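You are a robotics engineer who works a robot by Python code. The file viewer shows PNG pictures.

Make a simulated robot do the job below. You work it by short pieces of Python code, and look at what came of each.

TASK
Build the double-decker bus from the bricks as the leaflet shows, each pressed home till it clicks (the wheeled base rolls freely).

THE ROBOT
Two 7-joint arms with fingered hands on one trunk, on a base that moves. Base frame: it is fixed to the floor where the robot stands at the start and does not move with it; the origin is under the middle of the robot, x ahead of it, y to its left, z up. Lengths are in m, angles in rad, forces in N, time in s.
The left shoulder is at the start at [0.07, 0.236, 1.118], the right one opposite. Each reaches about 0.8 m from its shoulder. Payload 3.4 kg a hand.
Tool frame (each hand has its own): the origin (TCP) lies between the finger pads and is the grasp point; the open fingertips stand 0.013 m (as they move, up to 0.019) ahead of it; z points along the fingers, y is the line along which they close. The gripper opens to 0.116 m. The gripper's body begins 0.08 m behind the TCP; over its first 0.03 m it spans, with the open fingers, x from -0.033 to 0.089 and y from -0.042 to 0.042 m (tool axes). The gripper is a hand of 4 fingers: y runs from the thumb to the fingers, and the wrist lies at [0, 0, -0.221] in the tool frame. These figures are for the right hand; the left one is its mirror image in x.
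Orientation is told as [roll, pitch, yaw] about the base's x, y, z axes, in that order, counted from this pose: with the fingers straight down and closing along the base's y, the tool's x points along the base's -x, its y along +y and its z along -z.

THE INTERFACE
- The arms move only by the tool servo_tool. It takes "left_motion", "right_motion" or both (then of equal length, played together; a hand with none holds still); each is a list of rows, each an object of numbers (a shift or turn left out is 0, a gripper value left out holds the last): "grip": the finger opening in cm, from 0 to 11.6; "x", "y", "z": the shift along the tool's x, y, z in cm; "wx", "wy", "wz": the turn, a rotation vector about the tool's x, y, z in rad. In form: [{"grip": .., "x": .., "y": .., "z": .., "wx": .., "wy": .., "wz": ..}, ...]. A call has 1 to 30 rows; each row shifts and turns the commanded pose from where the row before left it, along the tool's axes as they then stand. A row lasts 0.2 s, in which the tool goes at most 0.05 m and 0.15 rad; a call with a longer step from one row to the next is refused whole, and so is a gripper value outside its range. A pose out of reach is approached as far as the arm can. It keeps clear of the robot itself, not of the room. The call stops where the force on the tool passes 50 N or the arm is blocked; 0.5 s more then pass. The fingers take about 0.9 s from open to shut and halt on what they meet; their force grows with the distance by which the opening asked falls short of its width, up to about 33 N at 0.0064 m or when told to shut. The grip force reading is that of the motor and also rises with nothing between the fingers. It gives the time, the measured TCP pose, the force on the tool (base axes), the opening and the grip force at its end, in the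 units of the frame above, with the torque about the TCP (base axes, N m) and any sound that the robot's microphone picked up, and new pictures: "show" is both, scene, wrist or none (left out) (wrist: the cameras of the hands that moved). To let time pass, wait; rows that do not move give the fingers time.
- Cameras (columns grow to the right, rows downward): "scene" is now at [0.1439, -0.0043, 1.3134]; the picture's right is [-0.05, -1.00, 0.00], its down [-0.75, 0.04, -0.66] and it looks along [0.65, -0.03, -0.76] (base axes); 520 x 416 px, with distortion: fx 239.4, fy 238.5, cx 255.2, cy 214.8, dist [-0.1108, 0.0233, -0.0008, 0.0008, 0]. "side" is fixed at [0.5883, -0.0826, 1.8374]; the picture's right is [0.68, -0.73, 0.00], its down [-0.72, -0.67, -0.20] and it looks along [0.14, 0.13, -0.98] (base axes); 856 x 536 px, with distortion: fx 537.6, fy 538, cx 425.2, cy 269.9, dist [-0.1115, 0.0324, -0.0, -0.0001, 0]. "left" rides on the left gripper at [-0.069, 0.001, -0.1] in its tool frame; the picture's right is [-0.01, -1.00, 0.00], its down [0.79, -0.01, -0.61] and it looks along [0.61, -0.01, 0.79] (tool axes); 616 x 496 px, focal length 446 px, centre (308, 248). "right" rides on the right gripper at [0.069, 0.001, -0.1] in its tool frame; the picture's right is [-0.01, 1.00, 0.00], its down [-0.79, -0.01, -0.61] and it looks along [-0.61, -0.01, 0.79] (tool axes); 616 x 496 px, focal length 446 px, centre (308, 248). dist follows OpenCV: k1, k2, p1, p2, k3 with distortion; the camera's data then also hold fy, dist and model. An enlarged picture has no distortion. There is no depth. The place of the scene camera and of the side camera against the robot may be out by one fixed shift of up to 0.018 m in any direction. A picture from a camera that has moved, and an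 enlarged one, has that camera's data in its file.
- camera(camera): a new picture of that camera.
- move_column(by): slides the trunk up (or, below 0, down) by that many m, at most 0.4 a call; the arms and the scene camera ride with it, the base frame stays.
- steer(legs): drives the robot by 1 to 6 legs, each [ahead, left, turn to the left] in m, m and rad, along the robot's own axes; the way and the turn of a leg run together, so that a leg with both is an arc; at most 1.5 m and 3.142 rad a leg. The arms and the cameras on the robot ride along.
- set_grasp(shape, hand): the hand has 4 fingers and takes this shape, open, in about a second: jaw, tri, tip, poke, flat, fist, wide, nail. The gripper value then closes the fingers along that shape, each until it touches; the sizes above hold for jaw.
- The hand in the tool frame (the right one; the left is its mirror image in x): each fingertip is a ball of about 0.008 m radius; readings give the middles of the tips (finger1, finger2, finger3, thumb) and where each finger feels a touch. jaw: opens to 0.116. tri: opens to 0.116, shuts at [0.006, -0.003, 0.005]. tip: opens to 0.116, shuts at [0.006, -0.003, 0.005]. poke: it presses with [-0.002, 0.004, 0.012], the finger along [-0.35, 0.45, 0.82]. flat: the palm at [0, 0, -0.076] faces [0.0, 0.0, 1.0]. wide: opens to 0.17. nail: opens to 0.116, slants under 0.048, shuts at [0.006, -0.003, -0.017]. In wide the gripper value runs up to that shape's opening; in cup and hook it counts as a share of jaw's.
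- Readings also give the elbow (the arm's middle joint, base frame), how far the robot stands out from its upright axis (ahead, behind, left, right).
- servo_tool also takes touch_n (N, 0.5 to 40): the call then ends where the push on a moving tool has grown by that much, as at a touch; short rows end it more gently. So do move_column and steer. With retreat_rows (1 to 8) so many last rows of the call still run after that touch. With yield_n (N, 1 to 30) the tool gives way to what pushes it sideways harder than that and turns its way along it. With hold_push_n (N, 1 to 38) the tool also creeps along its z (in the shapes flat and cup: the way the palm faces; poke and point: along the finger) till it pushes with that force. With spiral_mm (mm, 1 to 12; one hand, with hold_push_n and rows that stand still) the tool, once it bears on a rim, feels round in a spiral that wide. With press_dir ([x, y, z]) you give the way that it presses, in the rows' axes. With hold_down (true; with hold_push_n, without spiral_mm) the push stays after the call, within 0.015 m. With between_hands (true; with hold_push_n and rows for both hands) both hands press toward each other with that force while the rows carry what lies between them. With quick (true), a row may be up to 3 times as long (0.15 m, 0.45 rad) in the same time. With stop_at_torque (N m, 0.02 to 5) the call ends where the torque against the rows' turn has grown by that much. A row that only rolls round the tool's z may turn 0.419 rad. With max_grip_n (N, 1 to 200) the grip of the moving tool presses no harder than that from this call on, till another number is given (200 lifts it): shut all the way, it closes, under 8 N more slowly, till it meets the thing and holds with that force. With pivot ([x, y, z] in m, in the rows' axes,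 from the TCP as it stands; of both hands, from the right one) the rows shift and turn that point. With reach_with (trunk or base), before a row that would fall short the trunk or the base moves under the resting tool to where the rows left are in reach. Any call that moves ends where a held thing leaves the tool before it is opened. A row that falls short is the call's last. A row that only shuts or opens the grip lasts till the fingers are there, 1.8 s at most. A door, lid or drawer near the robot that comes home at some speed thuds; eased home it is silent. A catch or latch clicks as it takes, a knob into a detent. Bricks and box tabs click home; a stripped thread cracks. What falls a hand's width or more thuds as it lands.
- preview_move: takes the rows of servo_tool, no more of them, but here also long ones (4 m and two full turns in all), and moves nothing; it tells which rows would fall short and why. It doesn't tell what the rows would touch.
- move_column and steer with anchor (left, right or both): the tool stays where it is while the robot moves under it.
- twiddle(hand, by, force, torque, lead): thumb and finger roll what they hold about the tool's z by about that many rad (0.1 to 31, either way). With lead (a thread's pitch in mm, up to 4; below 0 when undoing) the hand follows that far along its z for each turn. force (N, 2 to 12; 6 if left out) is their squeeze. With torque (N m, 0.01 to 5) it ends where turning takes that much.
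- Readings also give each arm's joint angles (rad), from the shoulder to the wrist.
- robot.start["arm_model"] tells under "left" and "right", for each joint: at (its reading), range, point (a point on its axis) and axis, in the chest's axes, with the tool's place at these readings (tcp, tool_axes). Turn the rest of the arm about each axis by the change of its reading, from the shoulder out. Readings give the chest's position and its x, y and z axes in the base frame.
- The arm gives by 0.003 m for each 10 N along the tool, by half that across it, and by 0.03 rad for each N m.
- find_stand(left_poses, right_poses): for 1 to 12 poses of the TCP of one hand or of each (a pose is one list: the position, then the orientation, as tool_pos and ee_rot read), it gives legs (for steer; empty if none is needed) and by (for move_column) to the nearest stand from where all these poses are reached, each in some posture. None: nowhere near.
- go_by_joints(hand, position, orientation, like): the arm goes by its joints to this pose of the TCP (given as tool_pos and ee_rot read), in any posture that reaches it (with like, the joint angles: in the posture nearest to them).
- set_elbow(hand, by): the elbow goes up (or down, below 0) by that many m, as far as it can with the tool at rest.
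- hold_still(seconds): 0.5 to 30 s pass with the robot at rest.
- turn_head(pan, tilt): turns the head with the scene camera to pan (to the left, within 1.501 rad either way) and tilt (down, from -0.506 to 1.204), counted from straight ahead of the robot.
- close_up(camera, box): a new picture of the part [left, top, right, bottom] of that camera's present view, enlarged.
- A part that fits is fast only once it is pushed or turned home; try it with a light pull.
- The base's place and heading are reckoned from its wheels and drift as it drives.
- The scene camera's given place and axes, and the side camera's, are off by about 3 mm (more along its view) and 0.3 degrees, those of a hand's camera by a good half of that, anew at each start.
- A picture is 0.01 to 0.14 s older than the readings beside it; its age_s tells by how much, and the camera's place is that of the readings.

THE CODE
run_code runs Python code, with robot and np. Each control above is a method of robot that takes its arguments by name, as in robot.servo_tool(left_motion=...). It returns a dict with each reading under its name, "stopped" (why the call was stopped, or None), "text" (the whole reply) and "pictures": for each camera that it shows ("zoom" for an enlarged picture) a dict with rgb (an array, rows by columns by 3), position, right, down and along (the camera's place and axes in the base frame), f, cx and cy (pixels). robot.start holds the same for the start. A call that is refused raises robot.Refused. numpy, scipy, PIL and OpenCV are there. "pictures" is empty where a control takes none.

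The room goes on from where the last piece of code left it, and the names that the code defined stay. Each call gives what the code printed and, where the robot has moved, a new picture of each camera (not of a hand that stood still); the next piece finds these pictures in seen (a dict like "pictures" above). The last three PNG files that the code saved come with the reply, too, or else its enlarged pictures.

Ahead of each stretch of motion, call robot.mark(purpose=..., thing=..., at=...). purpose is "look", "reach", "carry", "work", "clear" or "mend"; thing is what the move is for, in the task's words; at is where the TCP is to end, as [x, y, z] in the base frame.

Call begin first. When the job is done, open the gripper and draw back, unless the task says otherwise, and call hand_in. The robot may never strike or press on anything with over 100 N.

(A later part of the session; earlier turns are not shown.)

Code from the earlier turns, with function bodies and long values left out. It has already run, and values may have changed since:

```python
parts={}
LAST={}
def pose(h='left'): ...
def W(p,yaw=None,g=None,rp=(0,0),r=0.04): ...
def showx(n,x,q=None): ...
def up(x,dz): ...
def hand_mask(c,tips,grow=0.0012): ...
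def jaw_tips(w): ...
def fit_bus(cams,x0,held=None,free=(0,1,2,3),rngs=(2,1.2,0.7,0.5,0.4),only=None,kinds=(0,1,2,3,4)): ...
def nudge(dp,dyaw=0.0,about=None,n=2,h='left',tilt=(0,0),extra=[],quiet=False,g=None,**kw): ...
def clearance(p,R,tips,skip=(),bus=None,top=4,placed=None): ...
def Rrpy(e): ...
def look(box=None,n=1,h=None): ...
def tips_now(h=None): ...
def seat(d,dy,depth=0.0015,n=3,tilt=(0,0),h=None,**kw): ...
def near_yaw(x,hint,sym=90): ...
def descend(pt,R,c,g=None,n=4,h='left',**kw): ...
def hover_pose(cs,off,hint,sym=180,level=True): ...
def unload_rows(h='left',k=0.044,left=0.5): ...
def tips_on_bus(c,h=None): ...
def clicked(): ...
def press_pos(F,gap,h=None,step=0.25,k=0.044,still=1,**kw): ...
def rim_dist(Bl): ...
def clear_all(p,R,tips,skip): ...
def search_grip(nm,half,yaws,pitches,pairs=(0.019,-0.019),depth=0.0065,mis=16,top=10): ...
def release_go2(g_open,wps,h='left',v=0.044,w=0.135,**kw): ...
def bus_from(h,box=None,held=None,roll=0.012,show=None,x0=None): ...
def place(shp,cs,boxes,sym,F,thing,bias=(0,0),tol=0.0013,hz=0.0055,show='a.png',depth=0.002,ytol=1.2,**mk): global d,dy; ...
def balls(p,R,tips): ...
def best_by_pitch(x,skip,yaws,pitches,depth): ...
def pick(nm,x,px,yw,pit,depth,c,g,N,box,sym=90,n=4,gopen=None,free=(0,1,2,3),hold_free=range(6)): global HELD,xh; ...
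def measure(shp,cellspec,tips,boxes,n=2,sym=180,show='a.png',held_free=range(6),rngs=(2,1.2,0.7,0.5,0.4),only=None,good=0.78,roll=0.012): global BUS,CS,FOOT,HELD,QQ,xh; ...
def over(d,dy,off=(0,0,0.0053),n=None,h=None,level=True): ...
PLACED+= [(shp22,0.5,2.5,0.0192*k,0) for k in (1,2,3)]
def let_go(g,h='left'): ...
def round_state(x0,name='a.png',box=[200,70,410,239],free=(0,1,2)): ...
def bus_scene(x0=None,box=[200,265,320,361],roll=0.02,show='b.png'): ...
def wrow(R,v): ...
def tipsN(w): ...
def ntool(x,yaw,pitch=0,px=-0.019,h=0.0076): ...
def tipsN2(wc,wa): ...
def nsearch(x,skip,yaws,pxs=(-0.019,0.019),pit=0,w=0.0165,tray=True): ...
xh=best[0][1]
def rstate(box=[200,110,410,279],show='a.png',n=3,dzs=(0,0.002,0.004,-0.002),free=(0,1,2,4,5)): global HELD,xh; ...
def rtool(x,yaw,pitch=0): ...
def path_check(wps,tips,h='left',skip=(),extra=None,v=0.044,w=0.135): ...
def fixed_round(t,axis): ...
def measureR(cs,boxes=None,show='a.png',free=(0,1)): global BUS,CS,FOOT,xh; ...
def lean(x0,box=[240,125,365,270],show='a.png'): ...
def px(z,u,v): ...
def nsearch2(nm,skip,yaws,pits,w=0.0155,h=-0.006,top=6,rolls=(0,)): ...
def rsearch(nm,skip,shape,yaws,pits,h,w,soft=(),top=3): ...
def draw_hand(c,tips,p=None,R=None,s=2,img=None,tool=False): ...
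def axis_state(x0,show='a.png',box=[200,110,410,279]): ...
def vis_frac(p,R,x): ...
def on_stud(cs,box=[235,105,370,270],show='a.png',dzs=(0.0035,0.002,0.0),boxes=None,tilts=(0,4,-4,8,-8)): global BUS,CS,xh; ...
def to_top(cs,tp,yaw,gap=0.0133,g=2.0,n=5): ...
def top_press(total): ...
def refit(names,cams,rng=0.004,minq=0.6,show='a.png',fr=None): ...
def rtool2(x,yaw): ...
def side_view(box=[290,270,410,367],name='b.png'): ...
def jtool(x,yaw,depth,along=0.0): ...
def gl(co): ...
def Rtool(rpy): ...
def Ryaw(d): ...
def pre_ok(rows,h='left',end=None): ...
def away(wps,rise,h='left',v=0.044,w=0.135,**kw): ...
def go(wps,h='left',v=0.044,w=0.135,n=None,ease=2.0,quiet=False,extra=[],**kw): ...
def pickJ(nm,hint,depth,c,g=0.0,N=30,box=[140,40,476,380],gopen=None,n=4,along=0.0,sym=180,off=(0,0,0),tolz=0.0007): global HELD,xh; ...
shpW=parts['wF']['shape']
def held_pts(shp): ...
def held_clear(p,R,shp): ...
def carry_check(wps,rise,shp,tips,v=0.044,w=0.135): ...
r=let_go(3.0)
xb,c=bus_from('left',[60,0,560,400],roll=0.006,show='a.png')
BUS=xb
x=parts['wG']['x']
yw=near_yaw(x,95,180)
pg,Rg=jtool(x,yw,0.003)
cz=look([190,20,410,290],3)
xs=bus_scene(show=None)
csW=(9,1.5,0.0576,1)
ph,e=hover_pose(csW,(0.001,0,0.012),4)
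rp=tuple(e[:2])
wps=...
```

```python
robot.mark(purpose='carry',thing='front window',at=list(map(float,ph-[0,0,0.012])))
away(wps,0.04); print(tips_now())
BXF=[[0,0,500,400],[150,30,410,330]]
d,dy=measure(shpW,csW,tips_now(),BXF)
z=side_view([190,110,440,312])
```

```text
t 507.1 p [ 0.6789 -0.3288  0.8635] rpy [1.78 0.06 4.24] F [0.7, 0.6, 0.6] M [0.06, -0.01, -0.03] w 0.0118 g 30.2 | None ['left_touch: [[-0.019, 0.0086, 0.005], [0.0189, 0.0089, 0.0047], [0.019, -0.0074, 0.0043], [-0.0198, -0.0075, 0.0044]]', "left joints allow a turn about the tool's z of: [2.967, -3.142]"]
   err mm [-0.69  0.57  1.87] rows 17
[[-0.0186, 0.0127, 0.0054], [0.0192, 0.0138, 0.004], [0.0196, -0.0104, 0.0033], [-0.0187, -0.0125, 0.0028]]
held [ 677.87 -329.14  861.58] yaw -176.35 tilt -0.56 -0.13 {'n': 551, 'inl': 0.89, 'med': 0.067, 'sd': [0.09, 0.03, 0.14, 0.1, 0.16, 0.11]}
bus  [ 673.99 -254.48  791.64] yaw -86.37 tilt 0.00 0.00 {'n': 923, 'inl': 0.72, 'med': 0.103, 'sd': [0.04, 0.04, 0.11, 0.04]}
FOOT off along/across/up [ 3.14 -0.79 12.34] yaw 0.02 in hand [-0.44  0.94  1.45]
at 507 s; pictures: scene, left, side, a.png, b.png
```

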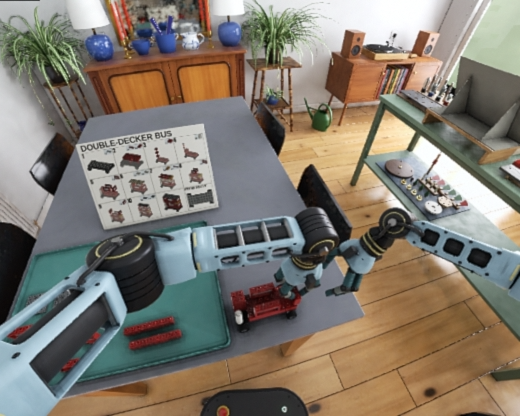

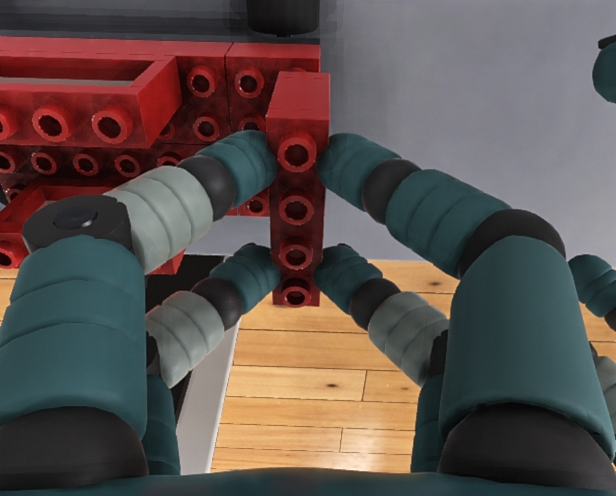

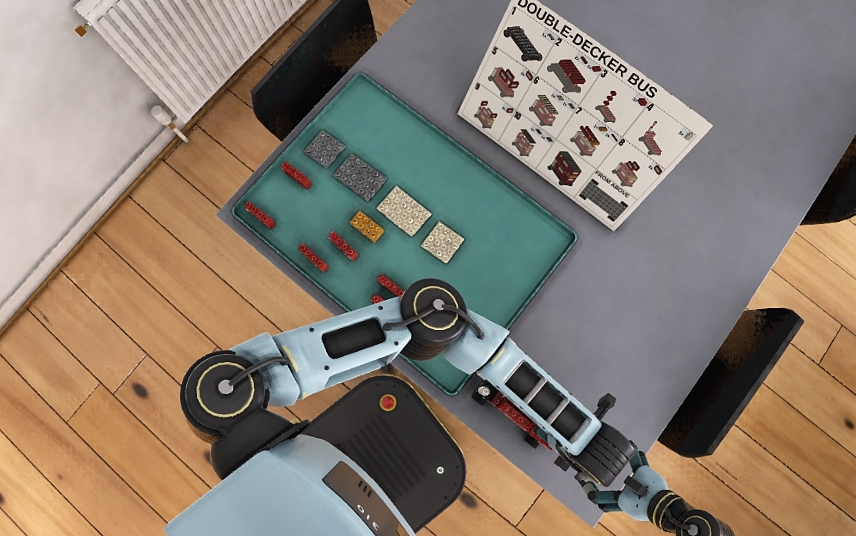

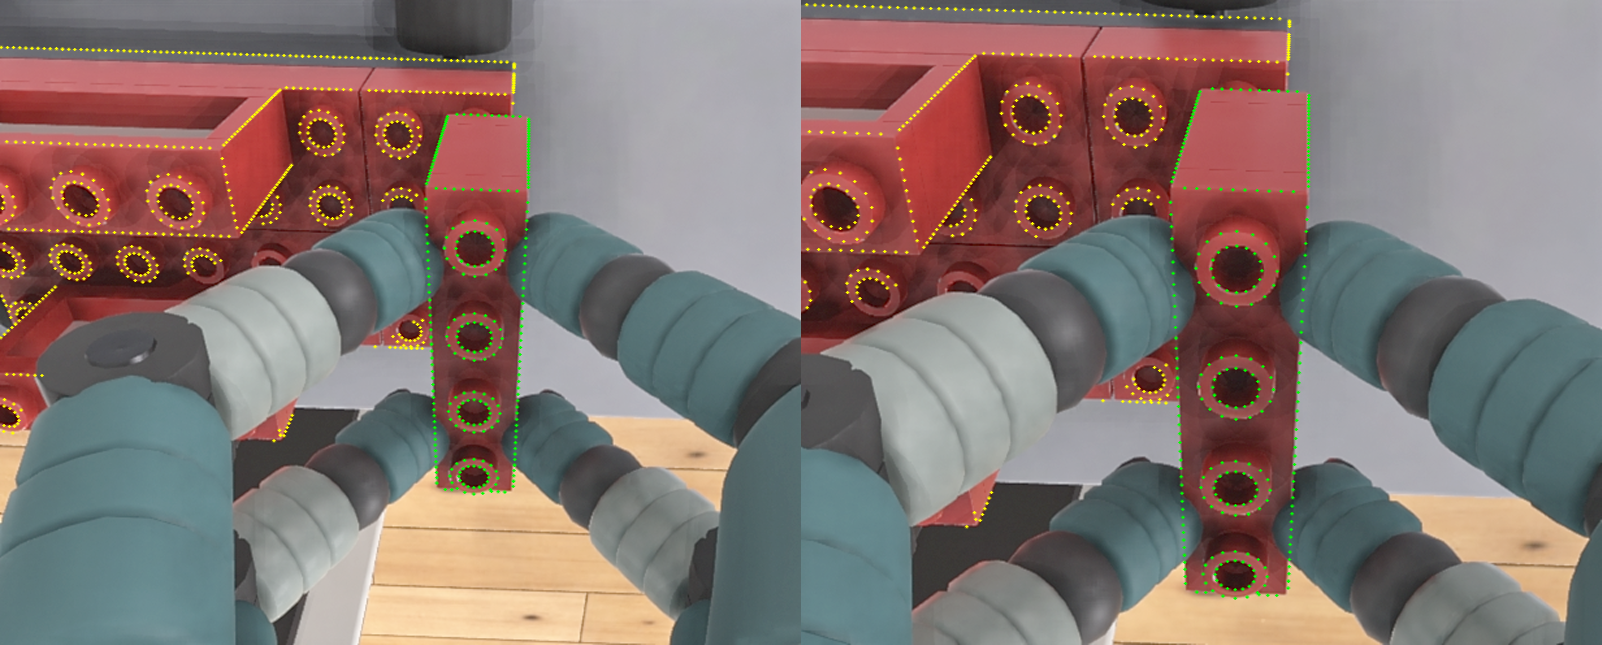

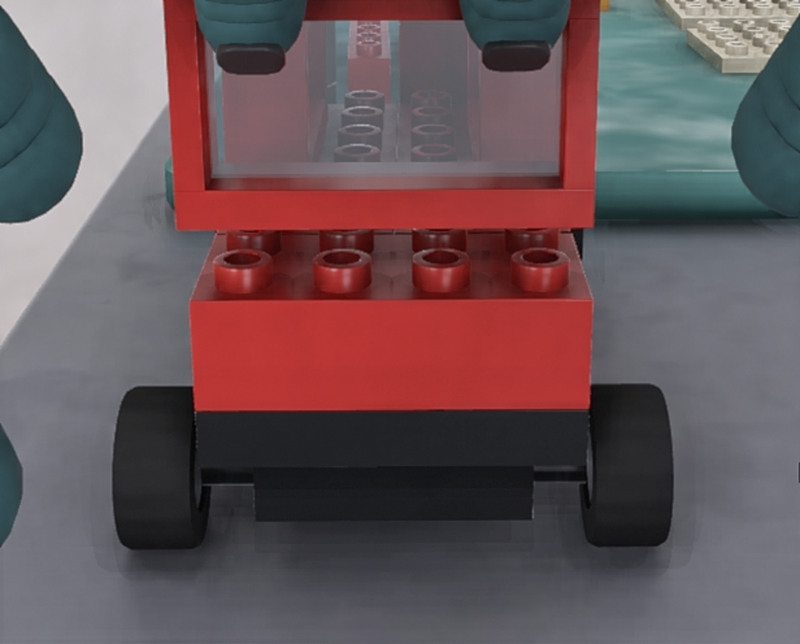

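```python
for k in range(3):
    if np.abs(d[:2]).max()<0.0008 and abs(dy)<0.8 and d[2]<0.0075: break
    over(d,dy,(0,0,0.0055)); d,dy=measure(shpW,csW,tips_now(),BXF)
assert np.abs(d[:2]).max()<0.001
robot.mark(purpose='work',thing='press the front window home',at=list(map(float,pose('left')[0]-[0,0,d[2]])))
seat(d,dy,depth=0.0016); print(clicked())
d,dy=measure(shpW,csW,tips_now(),BXF)
z=side_view([190,110,440,312])
```

```text
t 508.7 p [ 0.6796 -0.3279  0.8558] rpy [ 2.23 -0.17  4.35] F [-0.7, 0.0, -0.7] M [0.01, 0.03, -0.01] w 0.0118 g 29.7 | None ['left_touch: [[-0.0184, 0.0075, 0.0051], [0.0193, 0.0091, 0.0035], [0.018, -0.006, 0.0034], [-0.0186, -0.0064, 0.0032]]', "left joints allow a turn about the tool's z of: [2.967, -3.142]"]
held [ 680.01 -326.37  855.99] yaw -176.54 tilt 0.56 -0.02 {'n': 554, 'inl': 0.91, 'med': 0.062, 'sd': [0.09, 0.03, 0.14, 0.1, 0.17, 0.11]}
bus  [ 675.67 -254.61  792.97] yaw -86.31 tilt 0.00 0.00 {'n': 899, 'inl': 0.7, 'med': 0.115, 'sd': [0.05, 0.05, 0.11, 0.04]}
FOOT off along/across/up [-0.48 -0.26  5.42] yaw -0.23 in hand [-0.48  0.69  1.37]
t 510.0 p [ 0.6789 -0.327   0.8537] rpy [ 2.23 -0.17  4.35] F [-0.1, 0.3, 2.4] M [-0.02, 0.01, 0.04] w 0.0118 g 29.8 | None ['left_touch: [[-0.0188, 0.0084, 0.0048], [0.0196, 0.0096, 0.0026], [0.0191, -0.0069, 0.004], [-0.0182, -0.0067, 0.0044]]', "left joints allow a turn about the tool's z of: [2.967, -3.142]"]
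False
held [ 679.52 -325.78  853.16] yaw -176.31 tilt 0.65 0.08 {'n': 550, 'inl': 0.9, 'med': 0.056, 'sd': [0.09, 0.03, 0.14, 0.1, 0.15, 0.11]}
bus  [ 674.75 -253.44  792.42] yaw -86.31 tilt 0.00 0.00 {'n': 856, 'inl': 0.73, 'med': 0.115, 'sd': [0.05, 0.05, 0.12, 0.05]}
FOOT off along/across/up [0.06 0.08 3.14] yaw -0.0 in hand [-0.49  0.66  1.26]
at 510 s; pictures: scene, left, side, a.png, b.png
```

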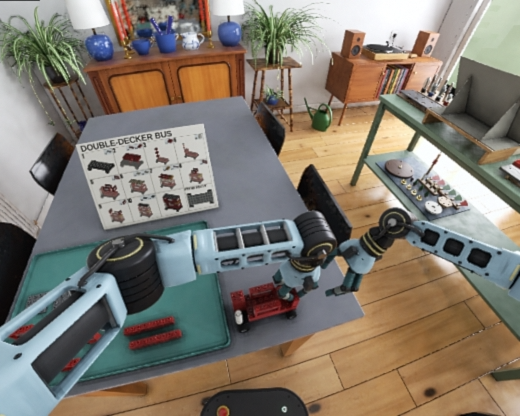

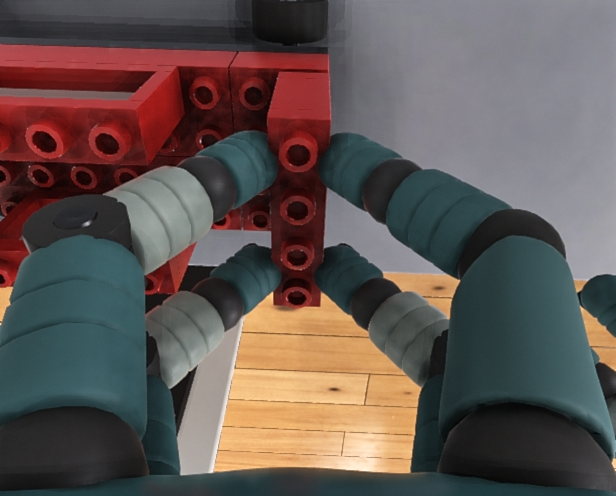

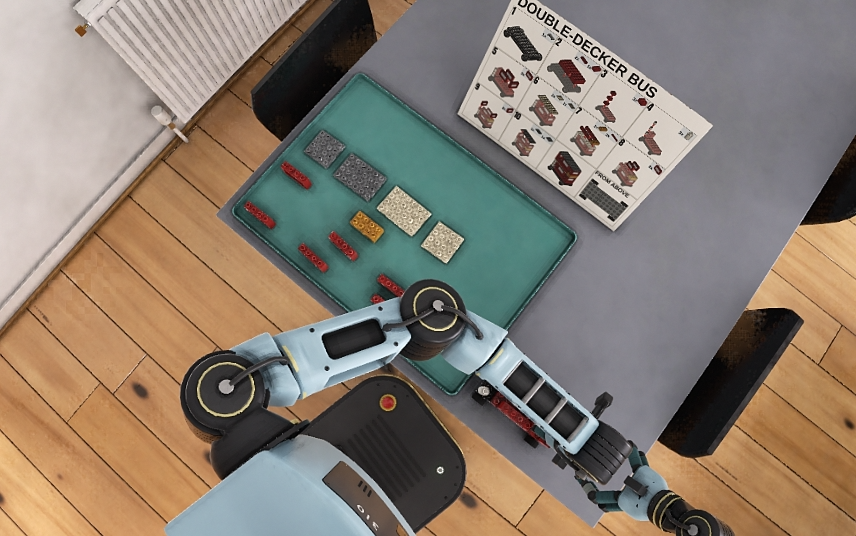

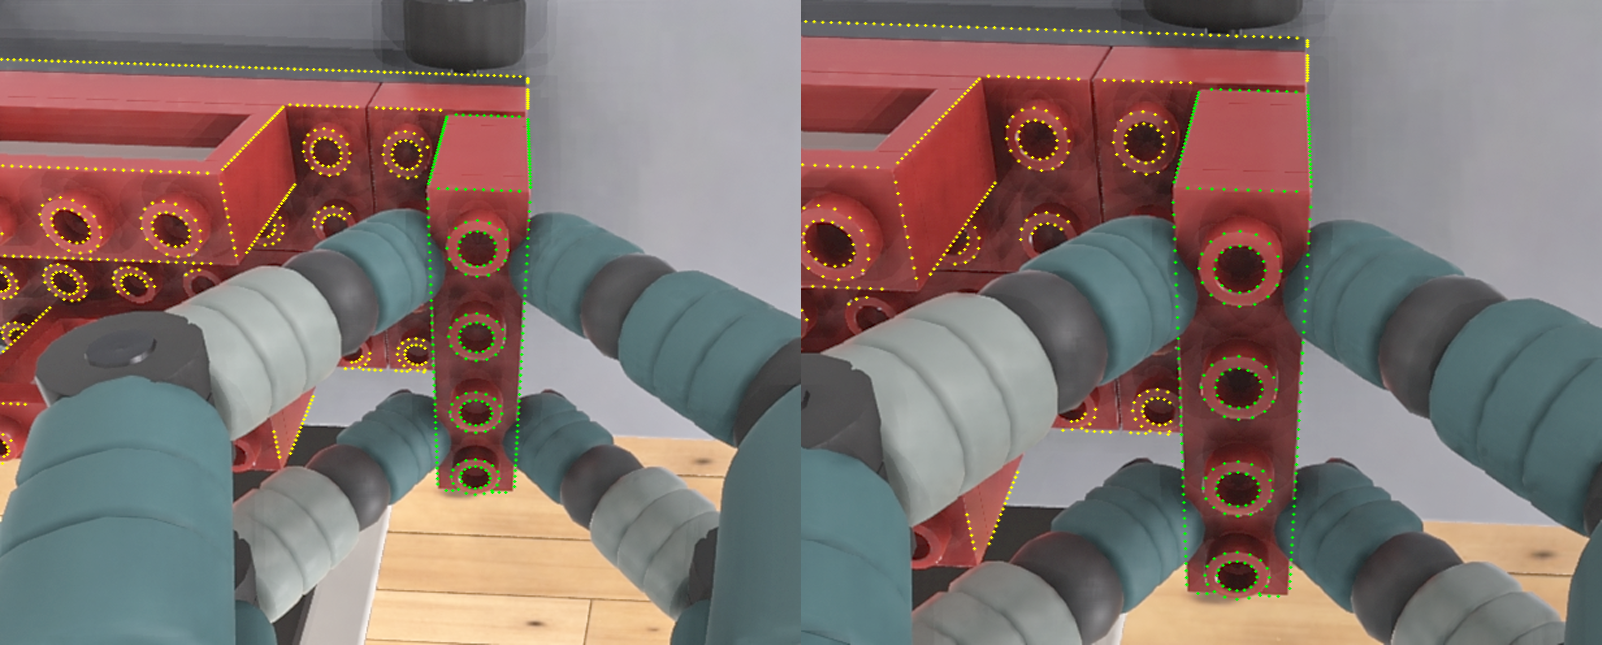

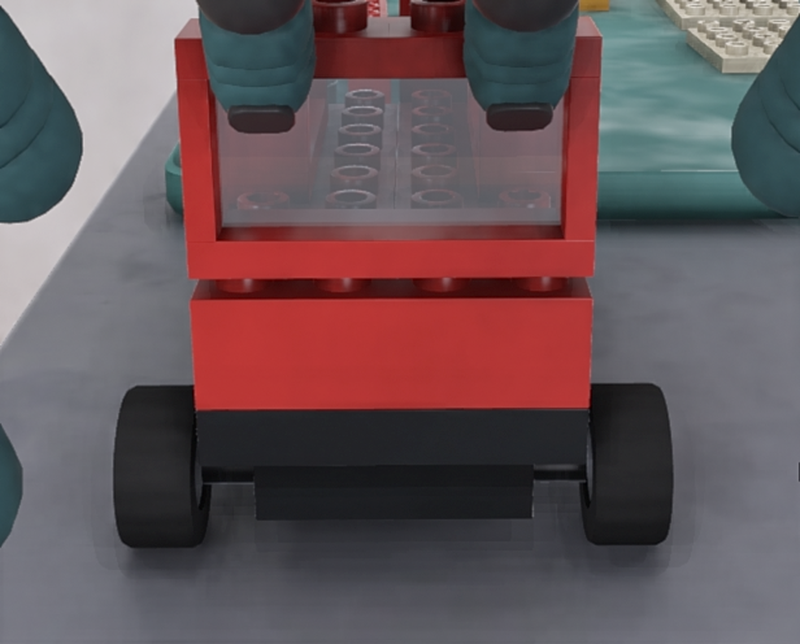

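```python
def bus_tilt():
    x6,q=fit_bus(CS,BUS,(shpW,xh) if False else None,free=range(6),rngs=(1.0,0.7,0.5,0.4)); showx('bus 6dof',x6,q); return x6
ck=press_pos(9.0,0.0012,step=0.12,still=2)
d,dy=measure(shpW,csW,tips_now(),BXF); bus_tilt()
z=side_view([190,110,440,312])
```

```text
t 511.2 p [ 0.6794 -0.3265  0.8527] rpy [ 2.12 -0.29  4.35] F [0.5, -0.3, 8.2] M [0.01, -0.03, 0.06] w 0.0119 g 29.7 | None ['left_mean force: [0.4, 0.15, 8.75]', 'left_touch: [[-0.0189, 0.0075, 0.0045], [0.0188, 0.0091, 0.002], [0.0188, -0.0076, 0.004], [-0.0184, -0.0068, 0.0041]]', "left joints allow a turn about the tool's z of: [2.967, -3.142]"]
held [ 679.73 -328.7   852.48] yaw -176.36 tilt 0.75 -0.00 {'n': 548, 'inl': 0.91, 'med': 0.053, 'sd': [0.09, 0.03, 0.13, 0.09, 0.15, 0.11]}
bus  [ 675.12 -256.29  792.4 ] yaw -86.37 tilt 0.00 0.00 {'n': 834, 'inl': 0.73, 'med': 0.12, 'sd': [0.05, 0.05, 0.12, 0.05]}
FOOT off along/across/up [0.05 0.04 2.48] yaw 0.01 in hand [-0.51  0.61  0.89]
bus 6dof [ 675.14 -256.1   792.21] yaw -86.35 tilt 0.23 -0.28 {'n': 1075, 'inl': 0.72, 'med': 0.085, 'sd': [0.05, 0.06, 0.11, 0.04, 0.07, 0.04]}
at 511 s; pictures: scene, side, a.png, b.png
```

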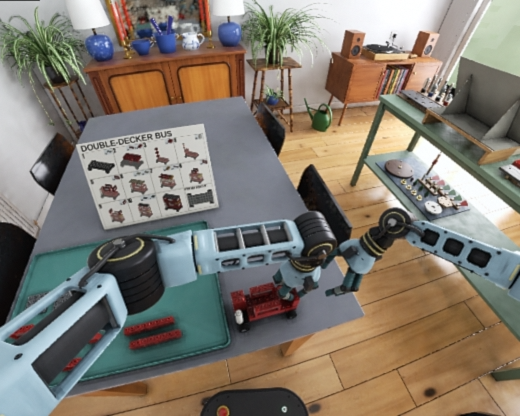

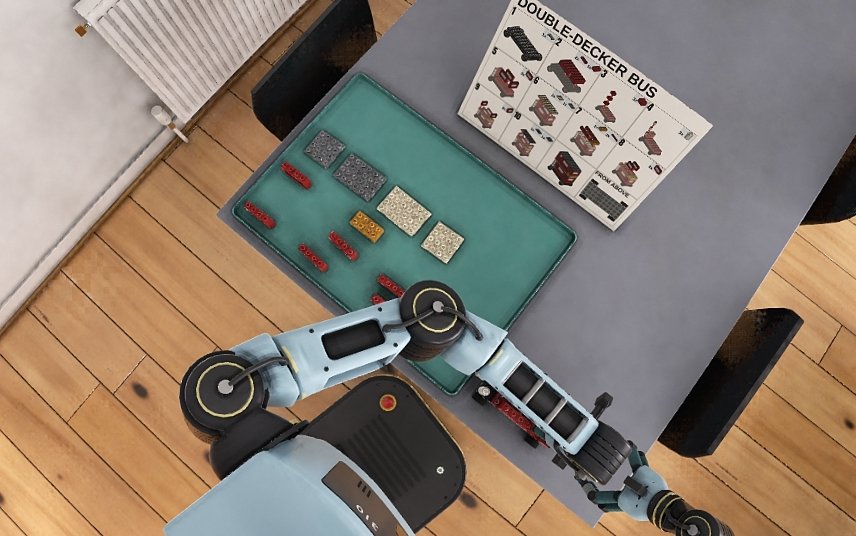

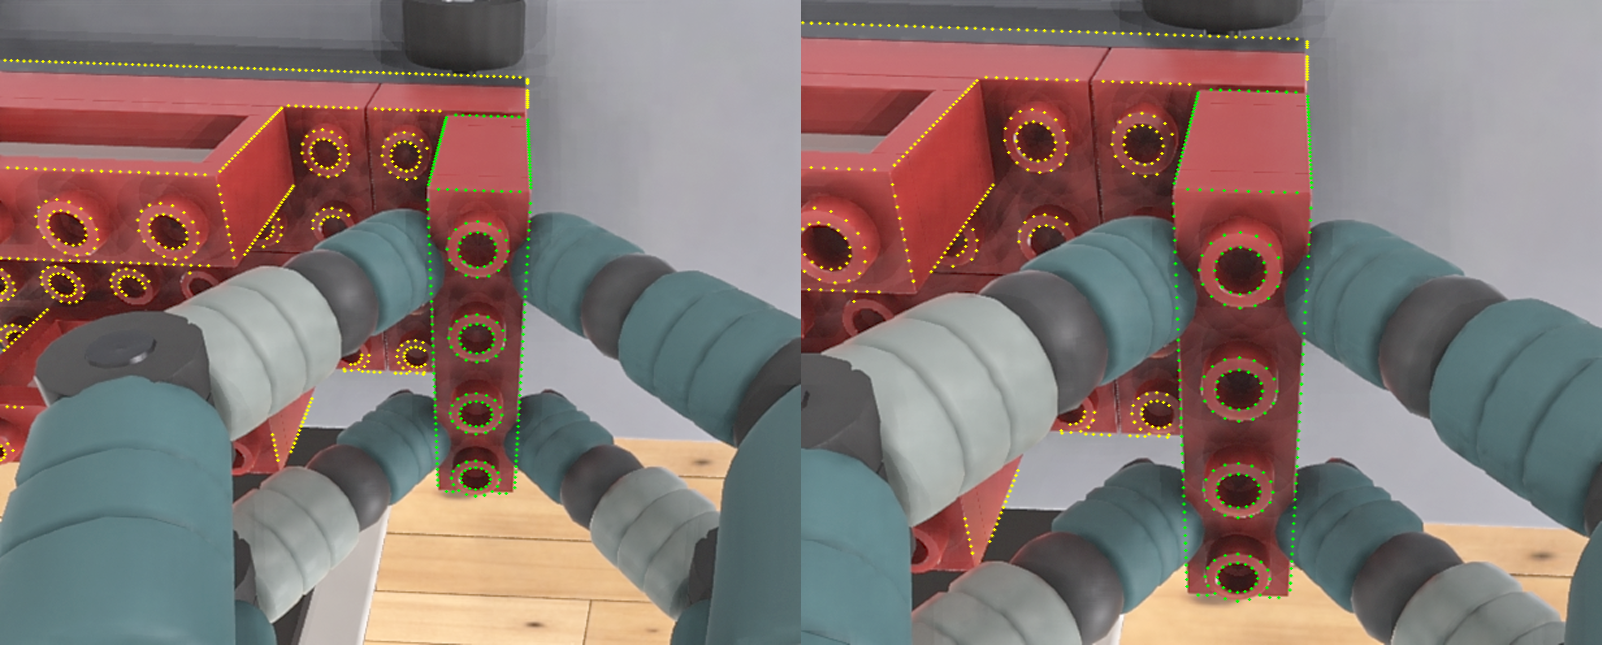

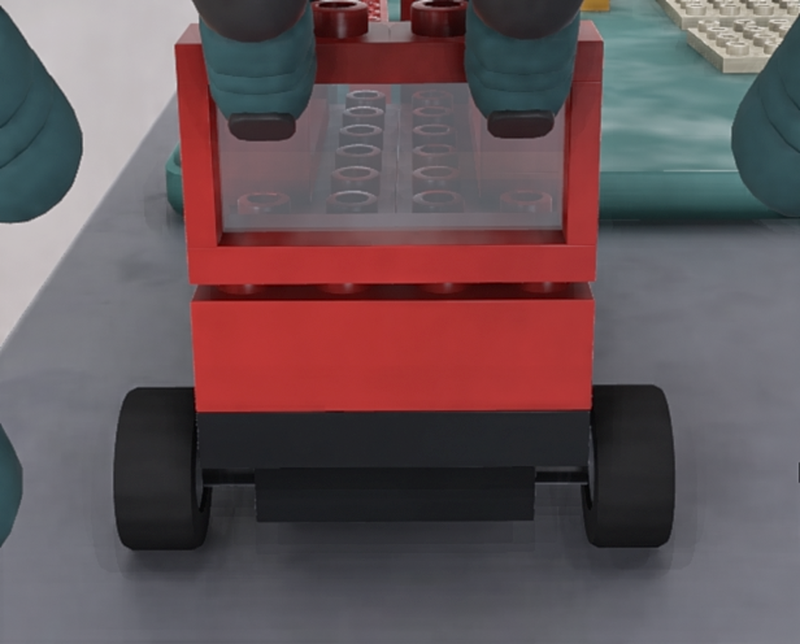

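```python
ck=press_pos(10.0,0.0025,step=0.1,still=2)
d,dy=measure(shpW,csW,tips_now(),BXF); bus_tilt()
z=side_view([190,110,440,312]); print(ck)
```

```text
t 512.5 p [ 0.6806 -0.3258  0.8502] rpy [ 2.01 -0.17  4.47] F [1.7, -0.6, 11.1] M [0.01, -0.03, 0.04] w 0.012 g 30.3 | None ['left_mean force: [1.76, -0.14, 11.18]', 'left_touch: [[-0.0182, 0.0083, 0.0053], [0.0191, 0.0097, 0.0032], [0.0177, -0.0072, 0.0037], [-0.019, -0.0081, 0.0046]]', "left joints allow a turn about the tool's z of: [2.967, -3.142]"]
held [ 679.21 -327.31  850.74] yaw -176.38 tilt 1.22 -0.01 {'n': 532, 'inl': 0.87, 'med': 0.058, 'sd': [0.14, 0.04, 0.2, 0.11, 0.15, 0.19]}
bus  [ 674.56 -254.66  793.21] yaw -86.39 tilt 0.00 0.00 {'n': 795, 'inl': 0.72, 'med': 0.114, 'sd': [0.05, 0.05, 0.13, 0.05]}
FOOT off along/across/up [-0.02  0.12 -0.06] yaw 0.0 in hand [-0.59  0.39  0.7 ]
bus 6dof [ 674.59 -254.51  793.06] yaw -86.38 tilt 0.14 -0.32 {'n': 1038, 'inl': 0.73, 'med': 0.09, 'sd': [0.05, 0.06, 0.12, 0.04, 0.07, 0.04]}
False
at 513 s; pictures: scene, side, a.png, b.png
```

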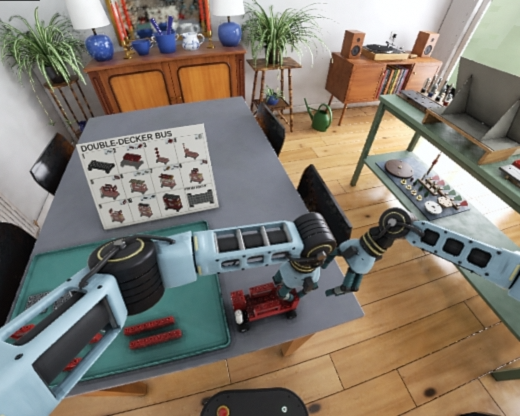

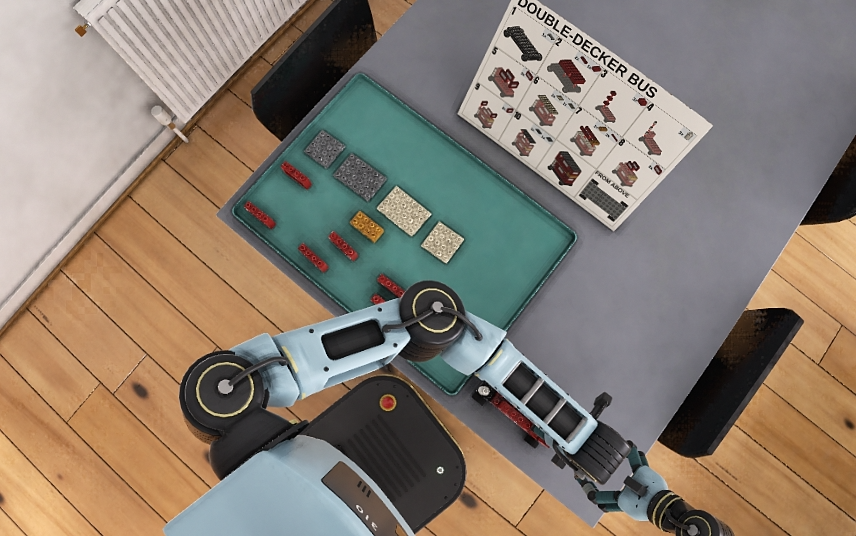

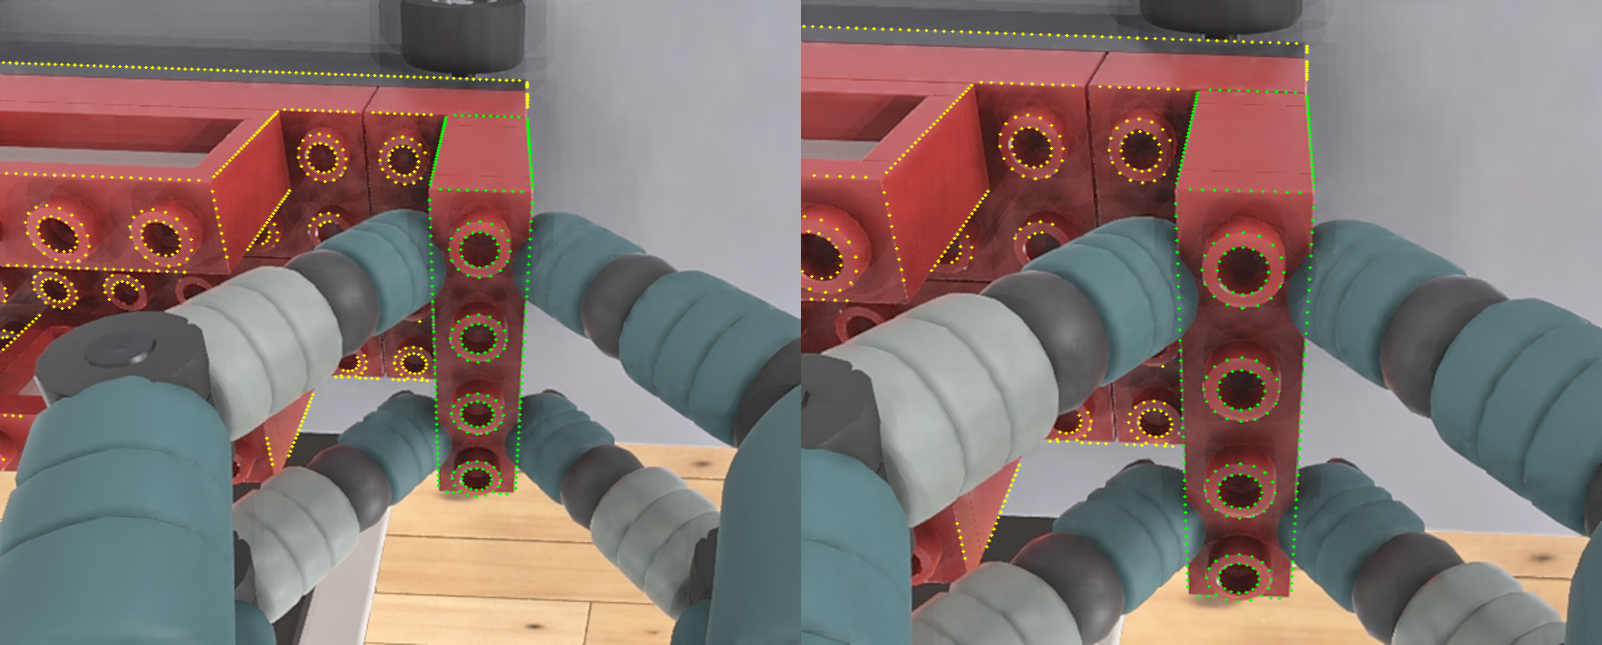

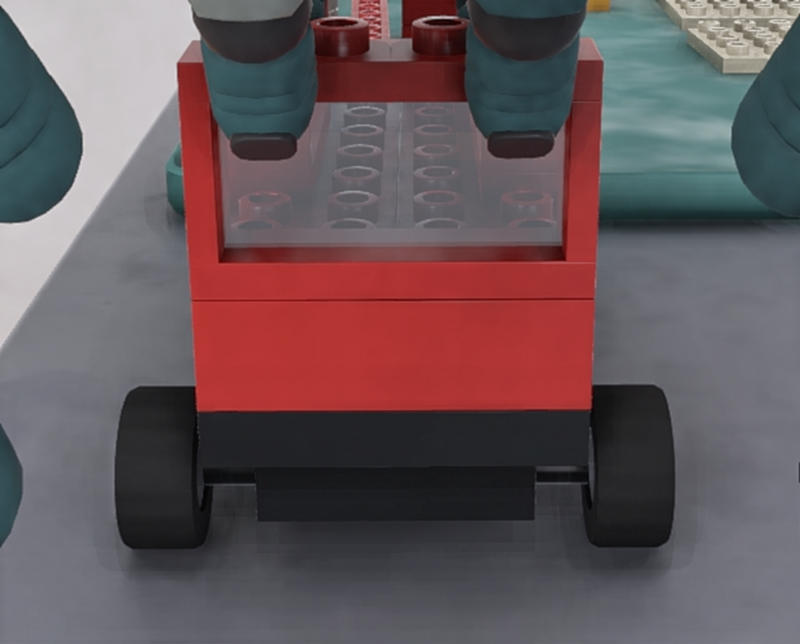

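```python
import inspect
d,dy=measure(shpW,csW,tips_now(),BXF)
print(np.degrees(xh[3:6]), FOOT)
z=side_view([190,110,440,312])
print(LAST['text'])
```

```text
held [ 679.32 -327.31  850.88] yaw -176.40 tilt 1.23 -0.17 {'n': 512, 'inl': 0.88, 'med': 0.05, 'sd': [0.13, 0.04, 0.19, 0.11, 0.14, 0.18]}
bus  [ 674.56 -254.66  793.2 ] yaw -86.39 tilt 0.00 0.00 {'n': 792, 'inl': 0.7, 'med': 0.115, 'sd': [0.05, 0.05, 0.13, 0.05]}
FOOT off along/across/up [-0.    0.34  0.09] yaw -0.01 in hand [-0.7   0.38  0.56]
[-1.76395165e+02  1.22925497e+00 -1.69867285e-01] [ 0.67943053 -0.32648925  0.81249305]
time: 512.5
left_tool_pos: [0.6806, -0.3258, 0.8502]
left_ee_rot: [0.035, -0.003, 0.078]
left_ft_force: [1.7, -0.6, 11.1]
left_mean force: [1.76, -0.14, 11.18]
left_moment: [0.01, -0.03, 0.04]
left_gripper_width: 0.012
left_grasp_force: 30.3
left_shape: jaw
left_fingertips: [[-0.0193, 0.0119, 0.0044], [0.0196, 0.0123, 0.003], [0.0196, -0.0104, 0.0033], [-0.0195, -0.0127, 0.0044]]
left_touch: [[-0.0182, 0.0083, 0.0053], [0.0191, 0.0097, 0.0032], [0.0177, -0.0072, 0.0037], [-0.019, -0.0081, 0.0046]]
left_joint angles: [1.134, -0.126, -1.562, 1.253, -2.005, 1.534, 0.051]
left_elbow: [0.6454, -0.0311, 1.1006]
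right_tool_pos: [0.6894, -0.4229, 0.8505]
right_ee_rot: [-0.001, -0.605, 1.637]
right_ft_force: [-0.1, -0.2, -0.6]
right_mean force: [0.26, -0.15, -0.28]
right_moment: [-0.01, 0.0, -0.01]
right_gripper_width: 0.0653
right_grasp_force: 0.1
right_shape: jaw
right_fingertips: [[0.0195, 0.0402, 0.0052], [-0.0189, 0.0401, 0.0051], [-0.0188, -0.0397, 0.0055], [0.019, -0.0414, 0.0048]]
right_joint angles: [0.927, 1.11, -1.342, 1.695, -1.271, 1.096, 0.134]
right_elbow: [0.4249, -0.6496, 1.1396]
left joints allow a turn about the tool's z of: [2.967, -3.142]
trunk travel left (down, up): [-0.726, 0.214]
robot x, y, heading: [0.3099, -0.1594, -0.15]
stands out: [0.492, 0.263, 0.293, 0.538]
chest position: [0.3114, -0.1582, 1.2201]
chest axes: [[0.9884, -0.1516, -0.0018], [0.1516, 0.9884, 0.0013], [0.0015, -0.0016, 1.0]]
head pan, tilt: [-0.047, 0.853]
at 513 s; pictures: a.png, b.png
```

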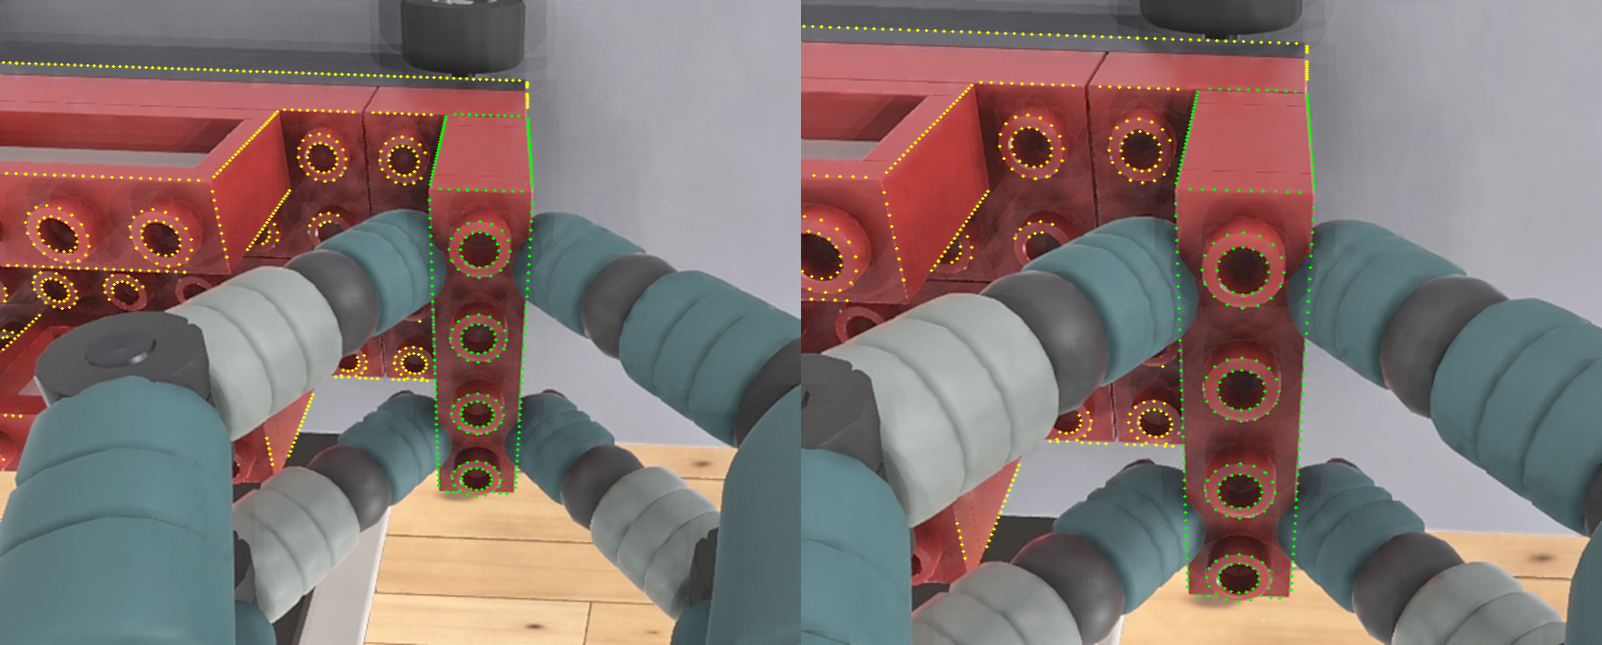

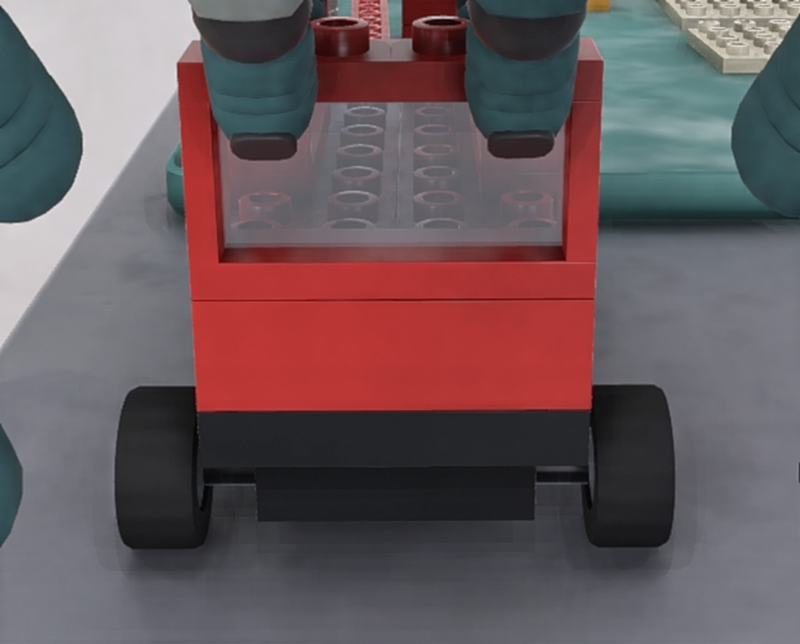

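```python
robot.mark(purpose='work',thing='press the front window home',at=[0.6806,-0.3245,0.8495])
r=nudge([0,0,-0.0006],0,about=FOOT,n=2,tilt=(-2.0,0),extra=[dict(z=0.0)]); print(clicked(), r['text'][-200:])
d,dy=measure(shpW,csW,tips_now(),BXF)
```

```text
t 513.3 p [ 0.6803 -0.3258  0.8512] rpy [0.11 0.06 4.35] F [1.9, 0.8, 11.8] M [0.0, -0.03, 0.0] w 0.012 g 29.5 | None ['left_touch: [[-0.0178, 0.0083, 0.0037], [0.0186, 0.0087, 0.0035], [0.0179, -0.0068, 0.0041], [-0.0194, -0.0078, 0.0038]]', "left joints allow a turn about the tool's z of: [2.967, -3.142]", 'heard: click']
True 2, 0.263, 0.292, 0.537]
chest position: [0.3112, -0.158, 1.2201]
chest axes: [[0.9884, -0.1516, -0.0015], [0.1516, 0.9884, 0.0012], [0.0013, -0.0014, 1.0]]
head pan, tilt: [-0.047, 0.853]
heard: click
held [ 679.29 -326.79  849.37] yaw -176.60 tilt 0.24 -0.22 {'n': 517, 'inl': 0.89, 'med': 0.074, 'sd': [0.16, 0.04, 0.23, 0.12, 0.17, 0.22]}
bus  [ 674.81 -254.81  792.  ] yaw -86.52 tilt 0.00 0.00 {'n': 751, 'inl': 0.68, 'med': 0.12, 'sd': [0.06, 0.05, 0.13, 0.05]}
FOOT off along/across/up [-0.03  0.27 -0.24] yaw -0.08 in hand [-0.62  0.16  0.48]
at 514 s; pictures: scene, side, a.png
```

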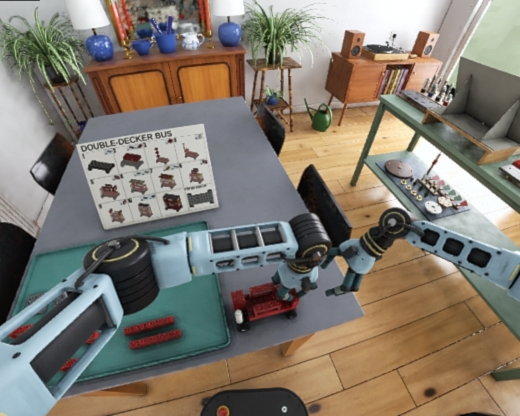

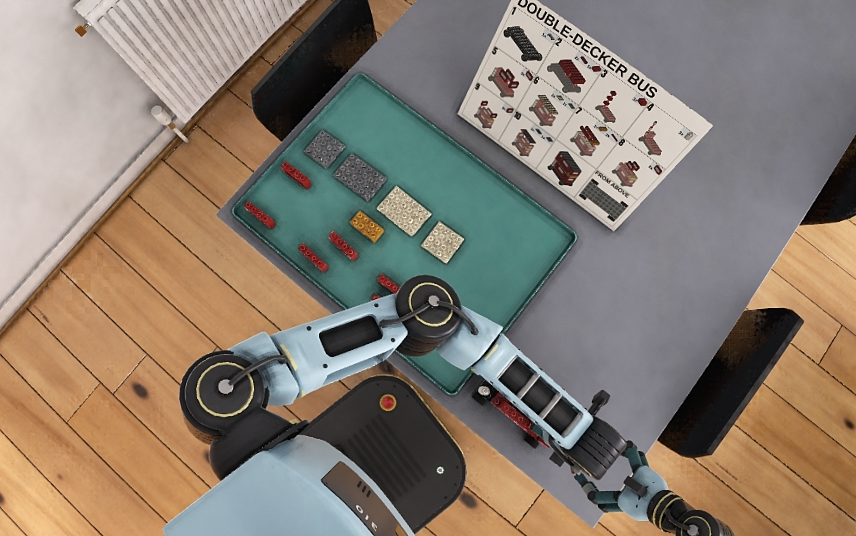

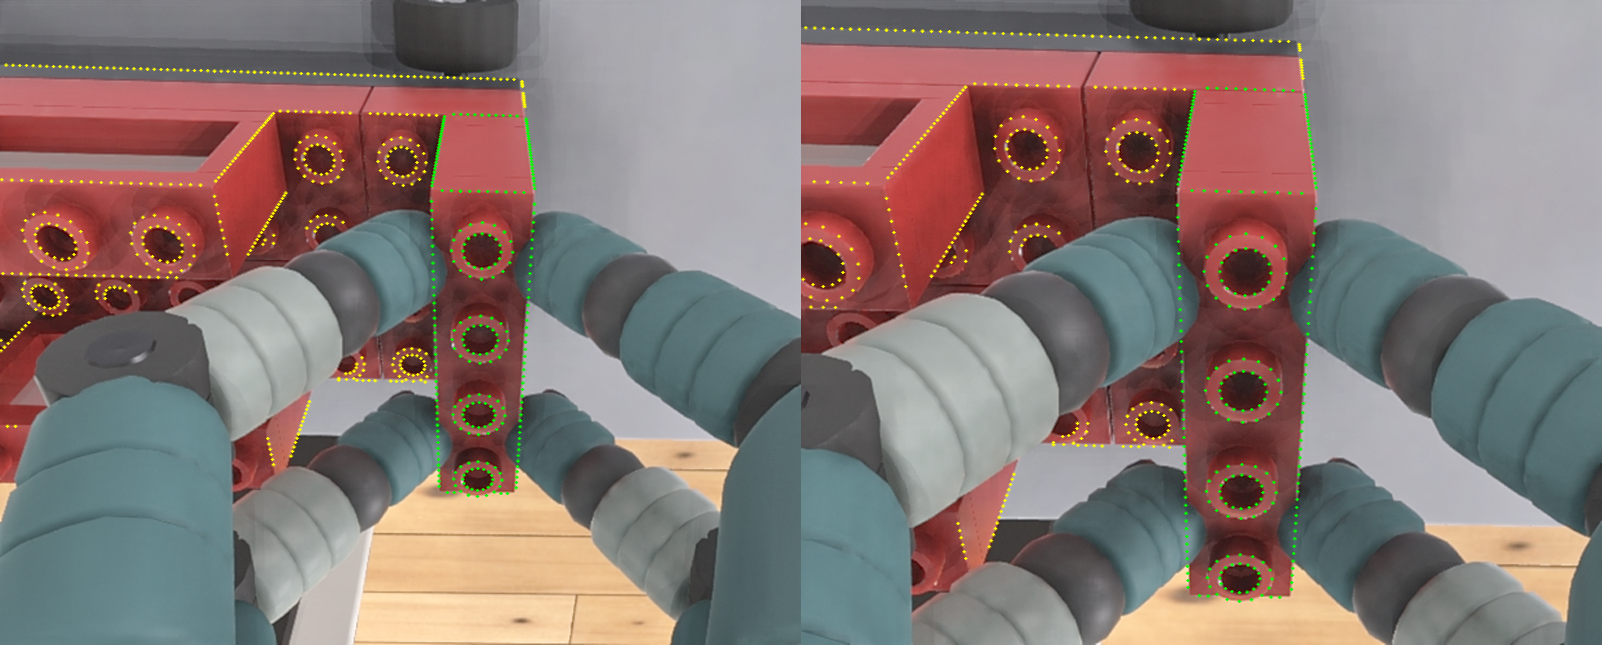

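```python
PLACED.append((shpW,)+csW)
robot.mark(purpose='clear',thing='front window',at=[0.6803,-0.3258,0.853])
r=let_go(2.6)
for e in PLACED: print(e)
for n,q in parts.items(): print(n,q['shape'],(q['x'][:3]*1000).round(1),np.degrees(q['x'][3:6]).round(1))
```

```text
t 515.1 p [ 0.6795 -0.3255  0.8509] rpy [0.29 0.29 4.47] F [0.2, -0.1, 0.6] M [0.03, -0.03, 0.03] w 0.0265 g 0.1 | None ['left_mean force: [0.27, -0.06, 0.41]', "left joints allow a turn about the tool's z of: [3.142, -3.142]"]
   rows 4 tips [[-0.0193, 0.0213, 0.0052], [0.0196, 0.0215, 0.004], [0.019, -0.0215, 0.0049], [-0.0191, -0.0211, 0.0047]] touch None
((10, 4, 0.0096), 4.5, 1.5, 0.0, 0)
((6, 2, 0.0192), 4.5, 2.5, 0.0192, 0)
((6, 2, 0.0192), 4.5, 0.5, 0.0192, 0)
((4, 2, 0.0192), 8.5, 1.5, 0.0192, 1)
((2, 2, 0.0192), 0.5, 2.5, 0.0192, 0)
((2, 2, 0.0192), 0.5, 2.5, 0.0384, 0)
((2, 2, 0.0192), 0.5, 2.5, 0.0576, 0)
((1, 1, 0.0192, True), 0, 0, 0.0192, 0)
((1, 1, 0.0192, True), 0, 0, 0.0384, 0)
((1, 1, 0.0192, True), 0, 0, 0.0576, 0)
((4, 1, 0.0384), 4.5, 3, 0.0576, 0)
((4, 1, 0.0384), 4.5, 0, 0.0576, 0)
((4, 1, 0.0384), 9, 1.5, 0.0576, 1)
g44 (4, 4, 0.0064) [794.  398.4 770.7] [-84.1   0.    0. ]
g46 (6, 4, 0.0064) [800.1 297.2 770.7] [-84.2   0.    0. ]
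t46 (6, 4, 0.0064) [808.5 176.6 770.7] [-87.   0.   0.]
t44 (4, 4, 0.0064) [813.6  72.1 770.7] [-83.4   0.    0. ]
wA (4, 1, 0.0384) [711.  393.6 801.3] [-84.4   0.    0. ]
wB (4, 1, 0.0384) [598.6 386.8 802.3] [-84.5   0.    0. ]
wC (4, 1, 0.0384) [668.1 211.6 802.7] [-90.2   0.    0. ]
wD (4, 1, 0.0384) [611.3 239.1 802.3] [-88.2   0.    0. ]
y24 (4, 2, 0.0192) [730.7 207.3 783.5] [-86.1   0.    0. ]
l8A (8, 1, 0.0192) [678.8  51.  783.5] [-84.6   0.    0. ]
l8B (8, 1, 0.0192) [642.3  33.1 783.5] [-84.8   0.    0. ]
at 515 s; pictures: scene, left, side
```

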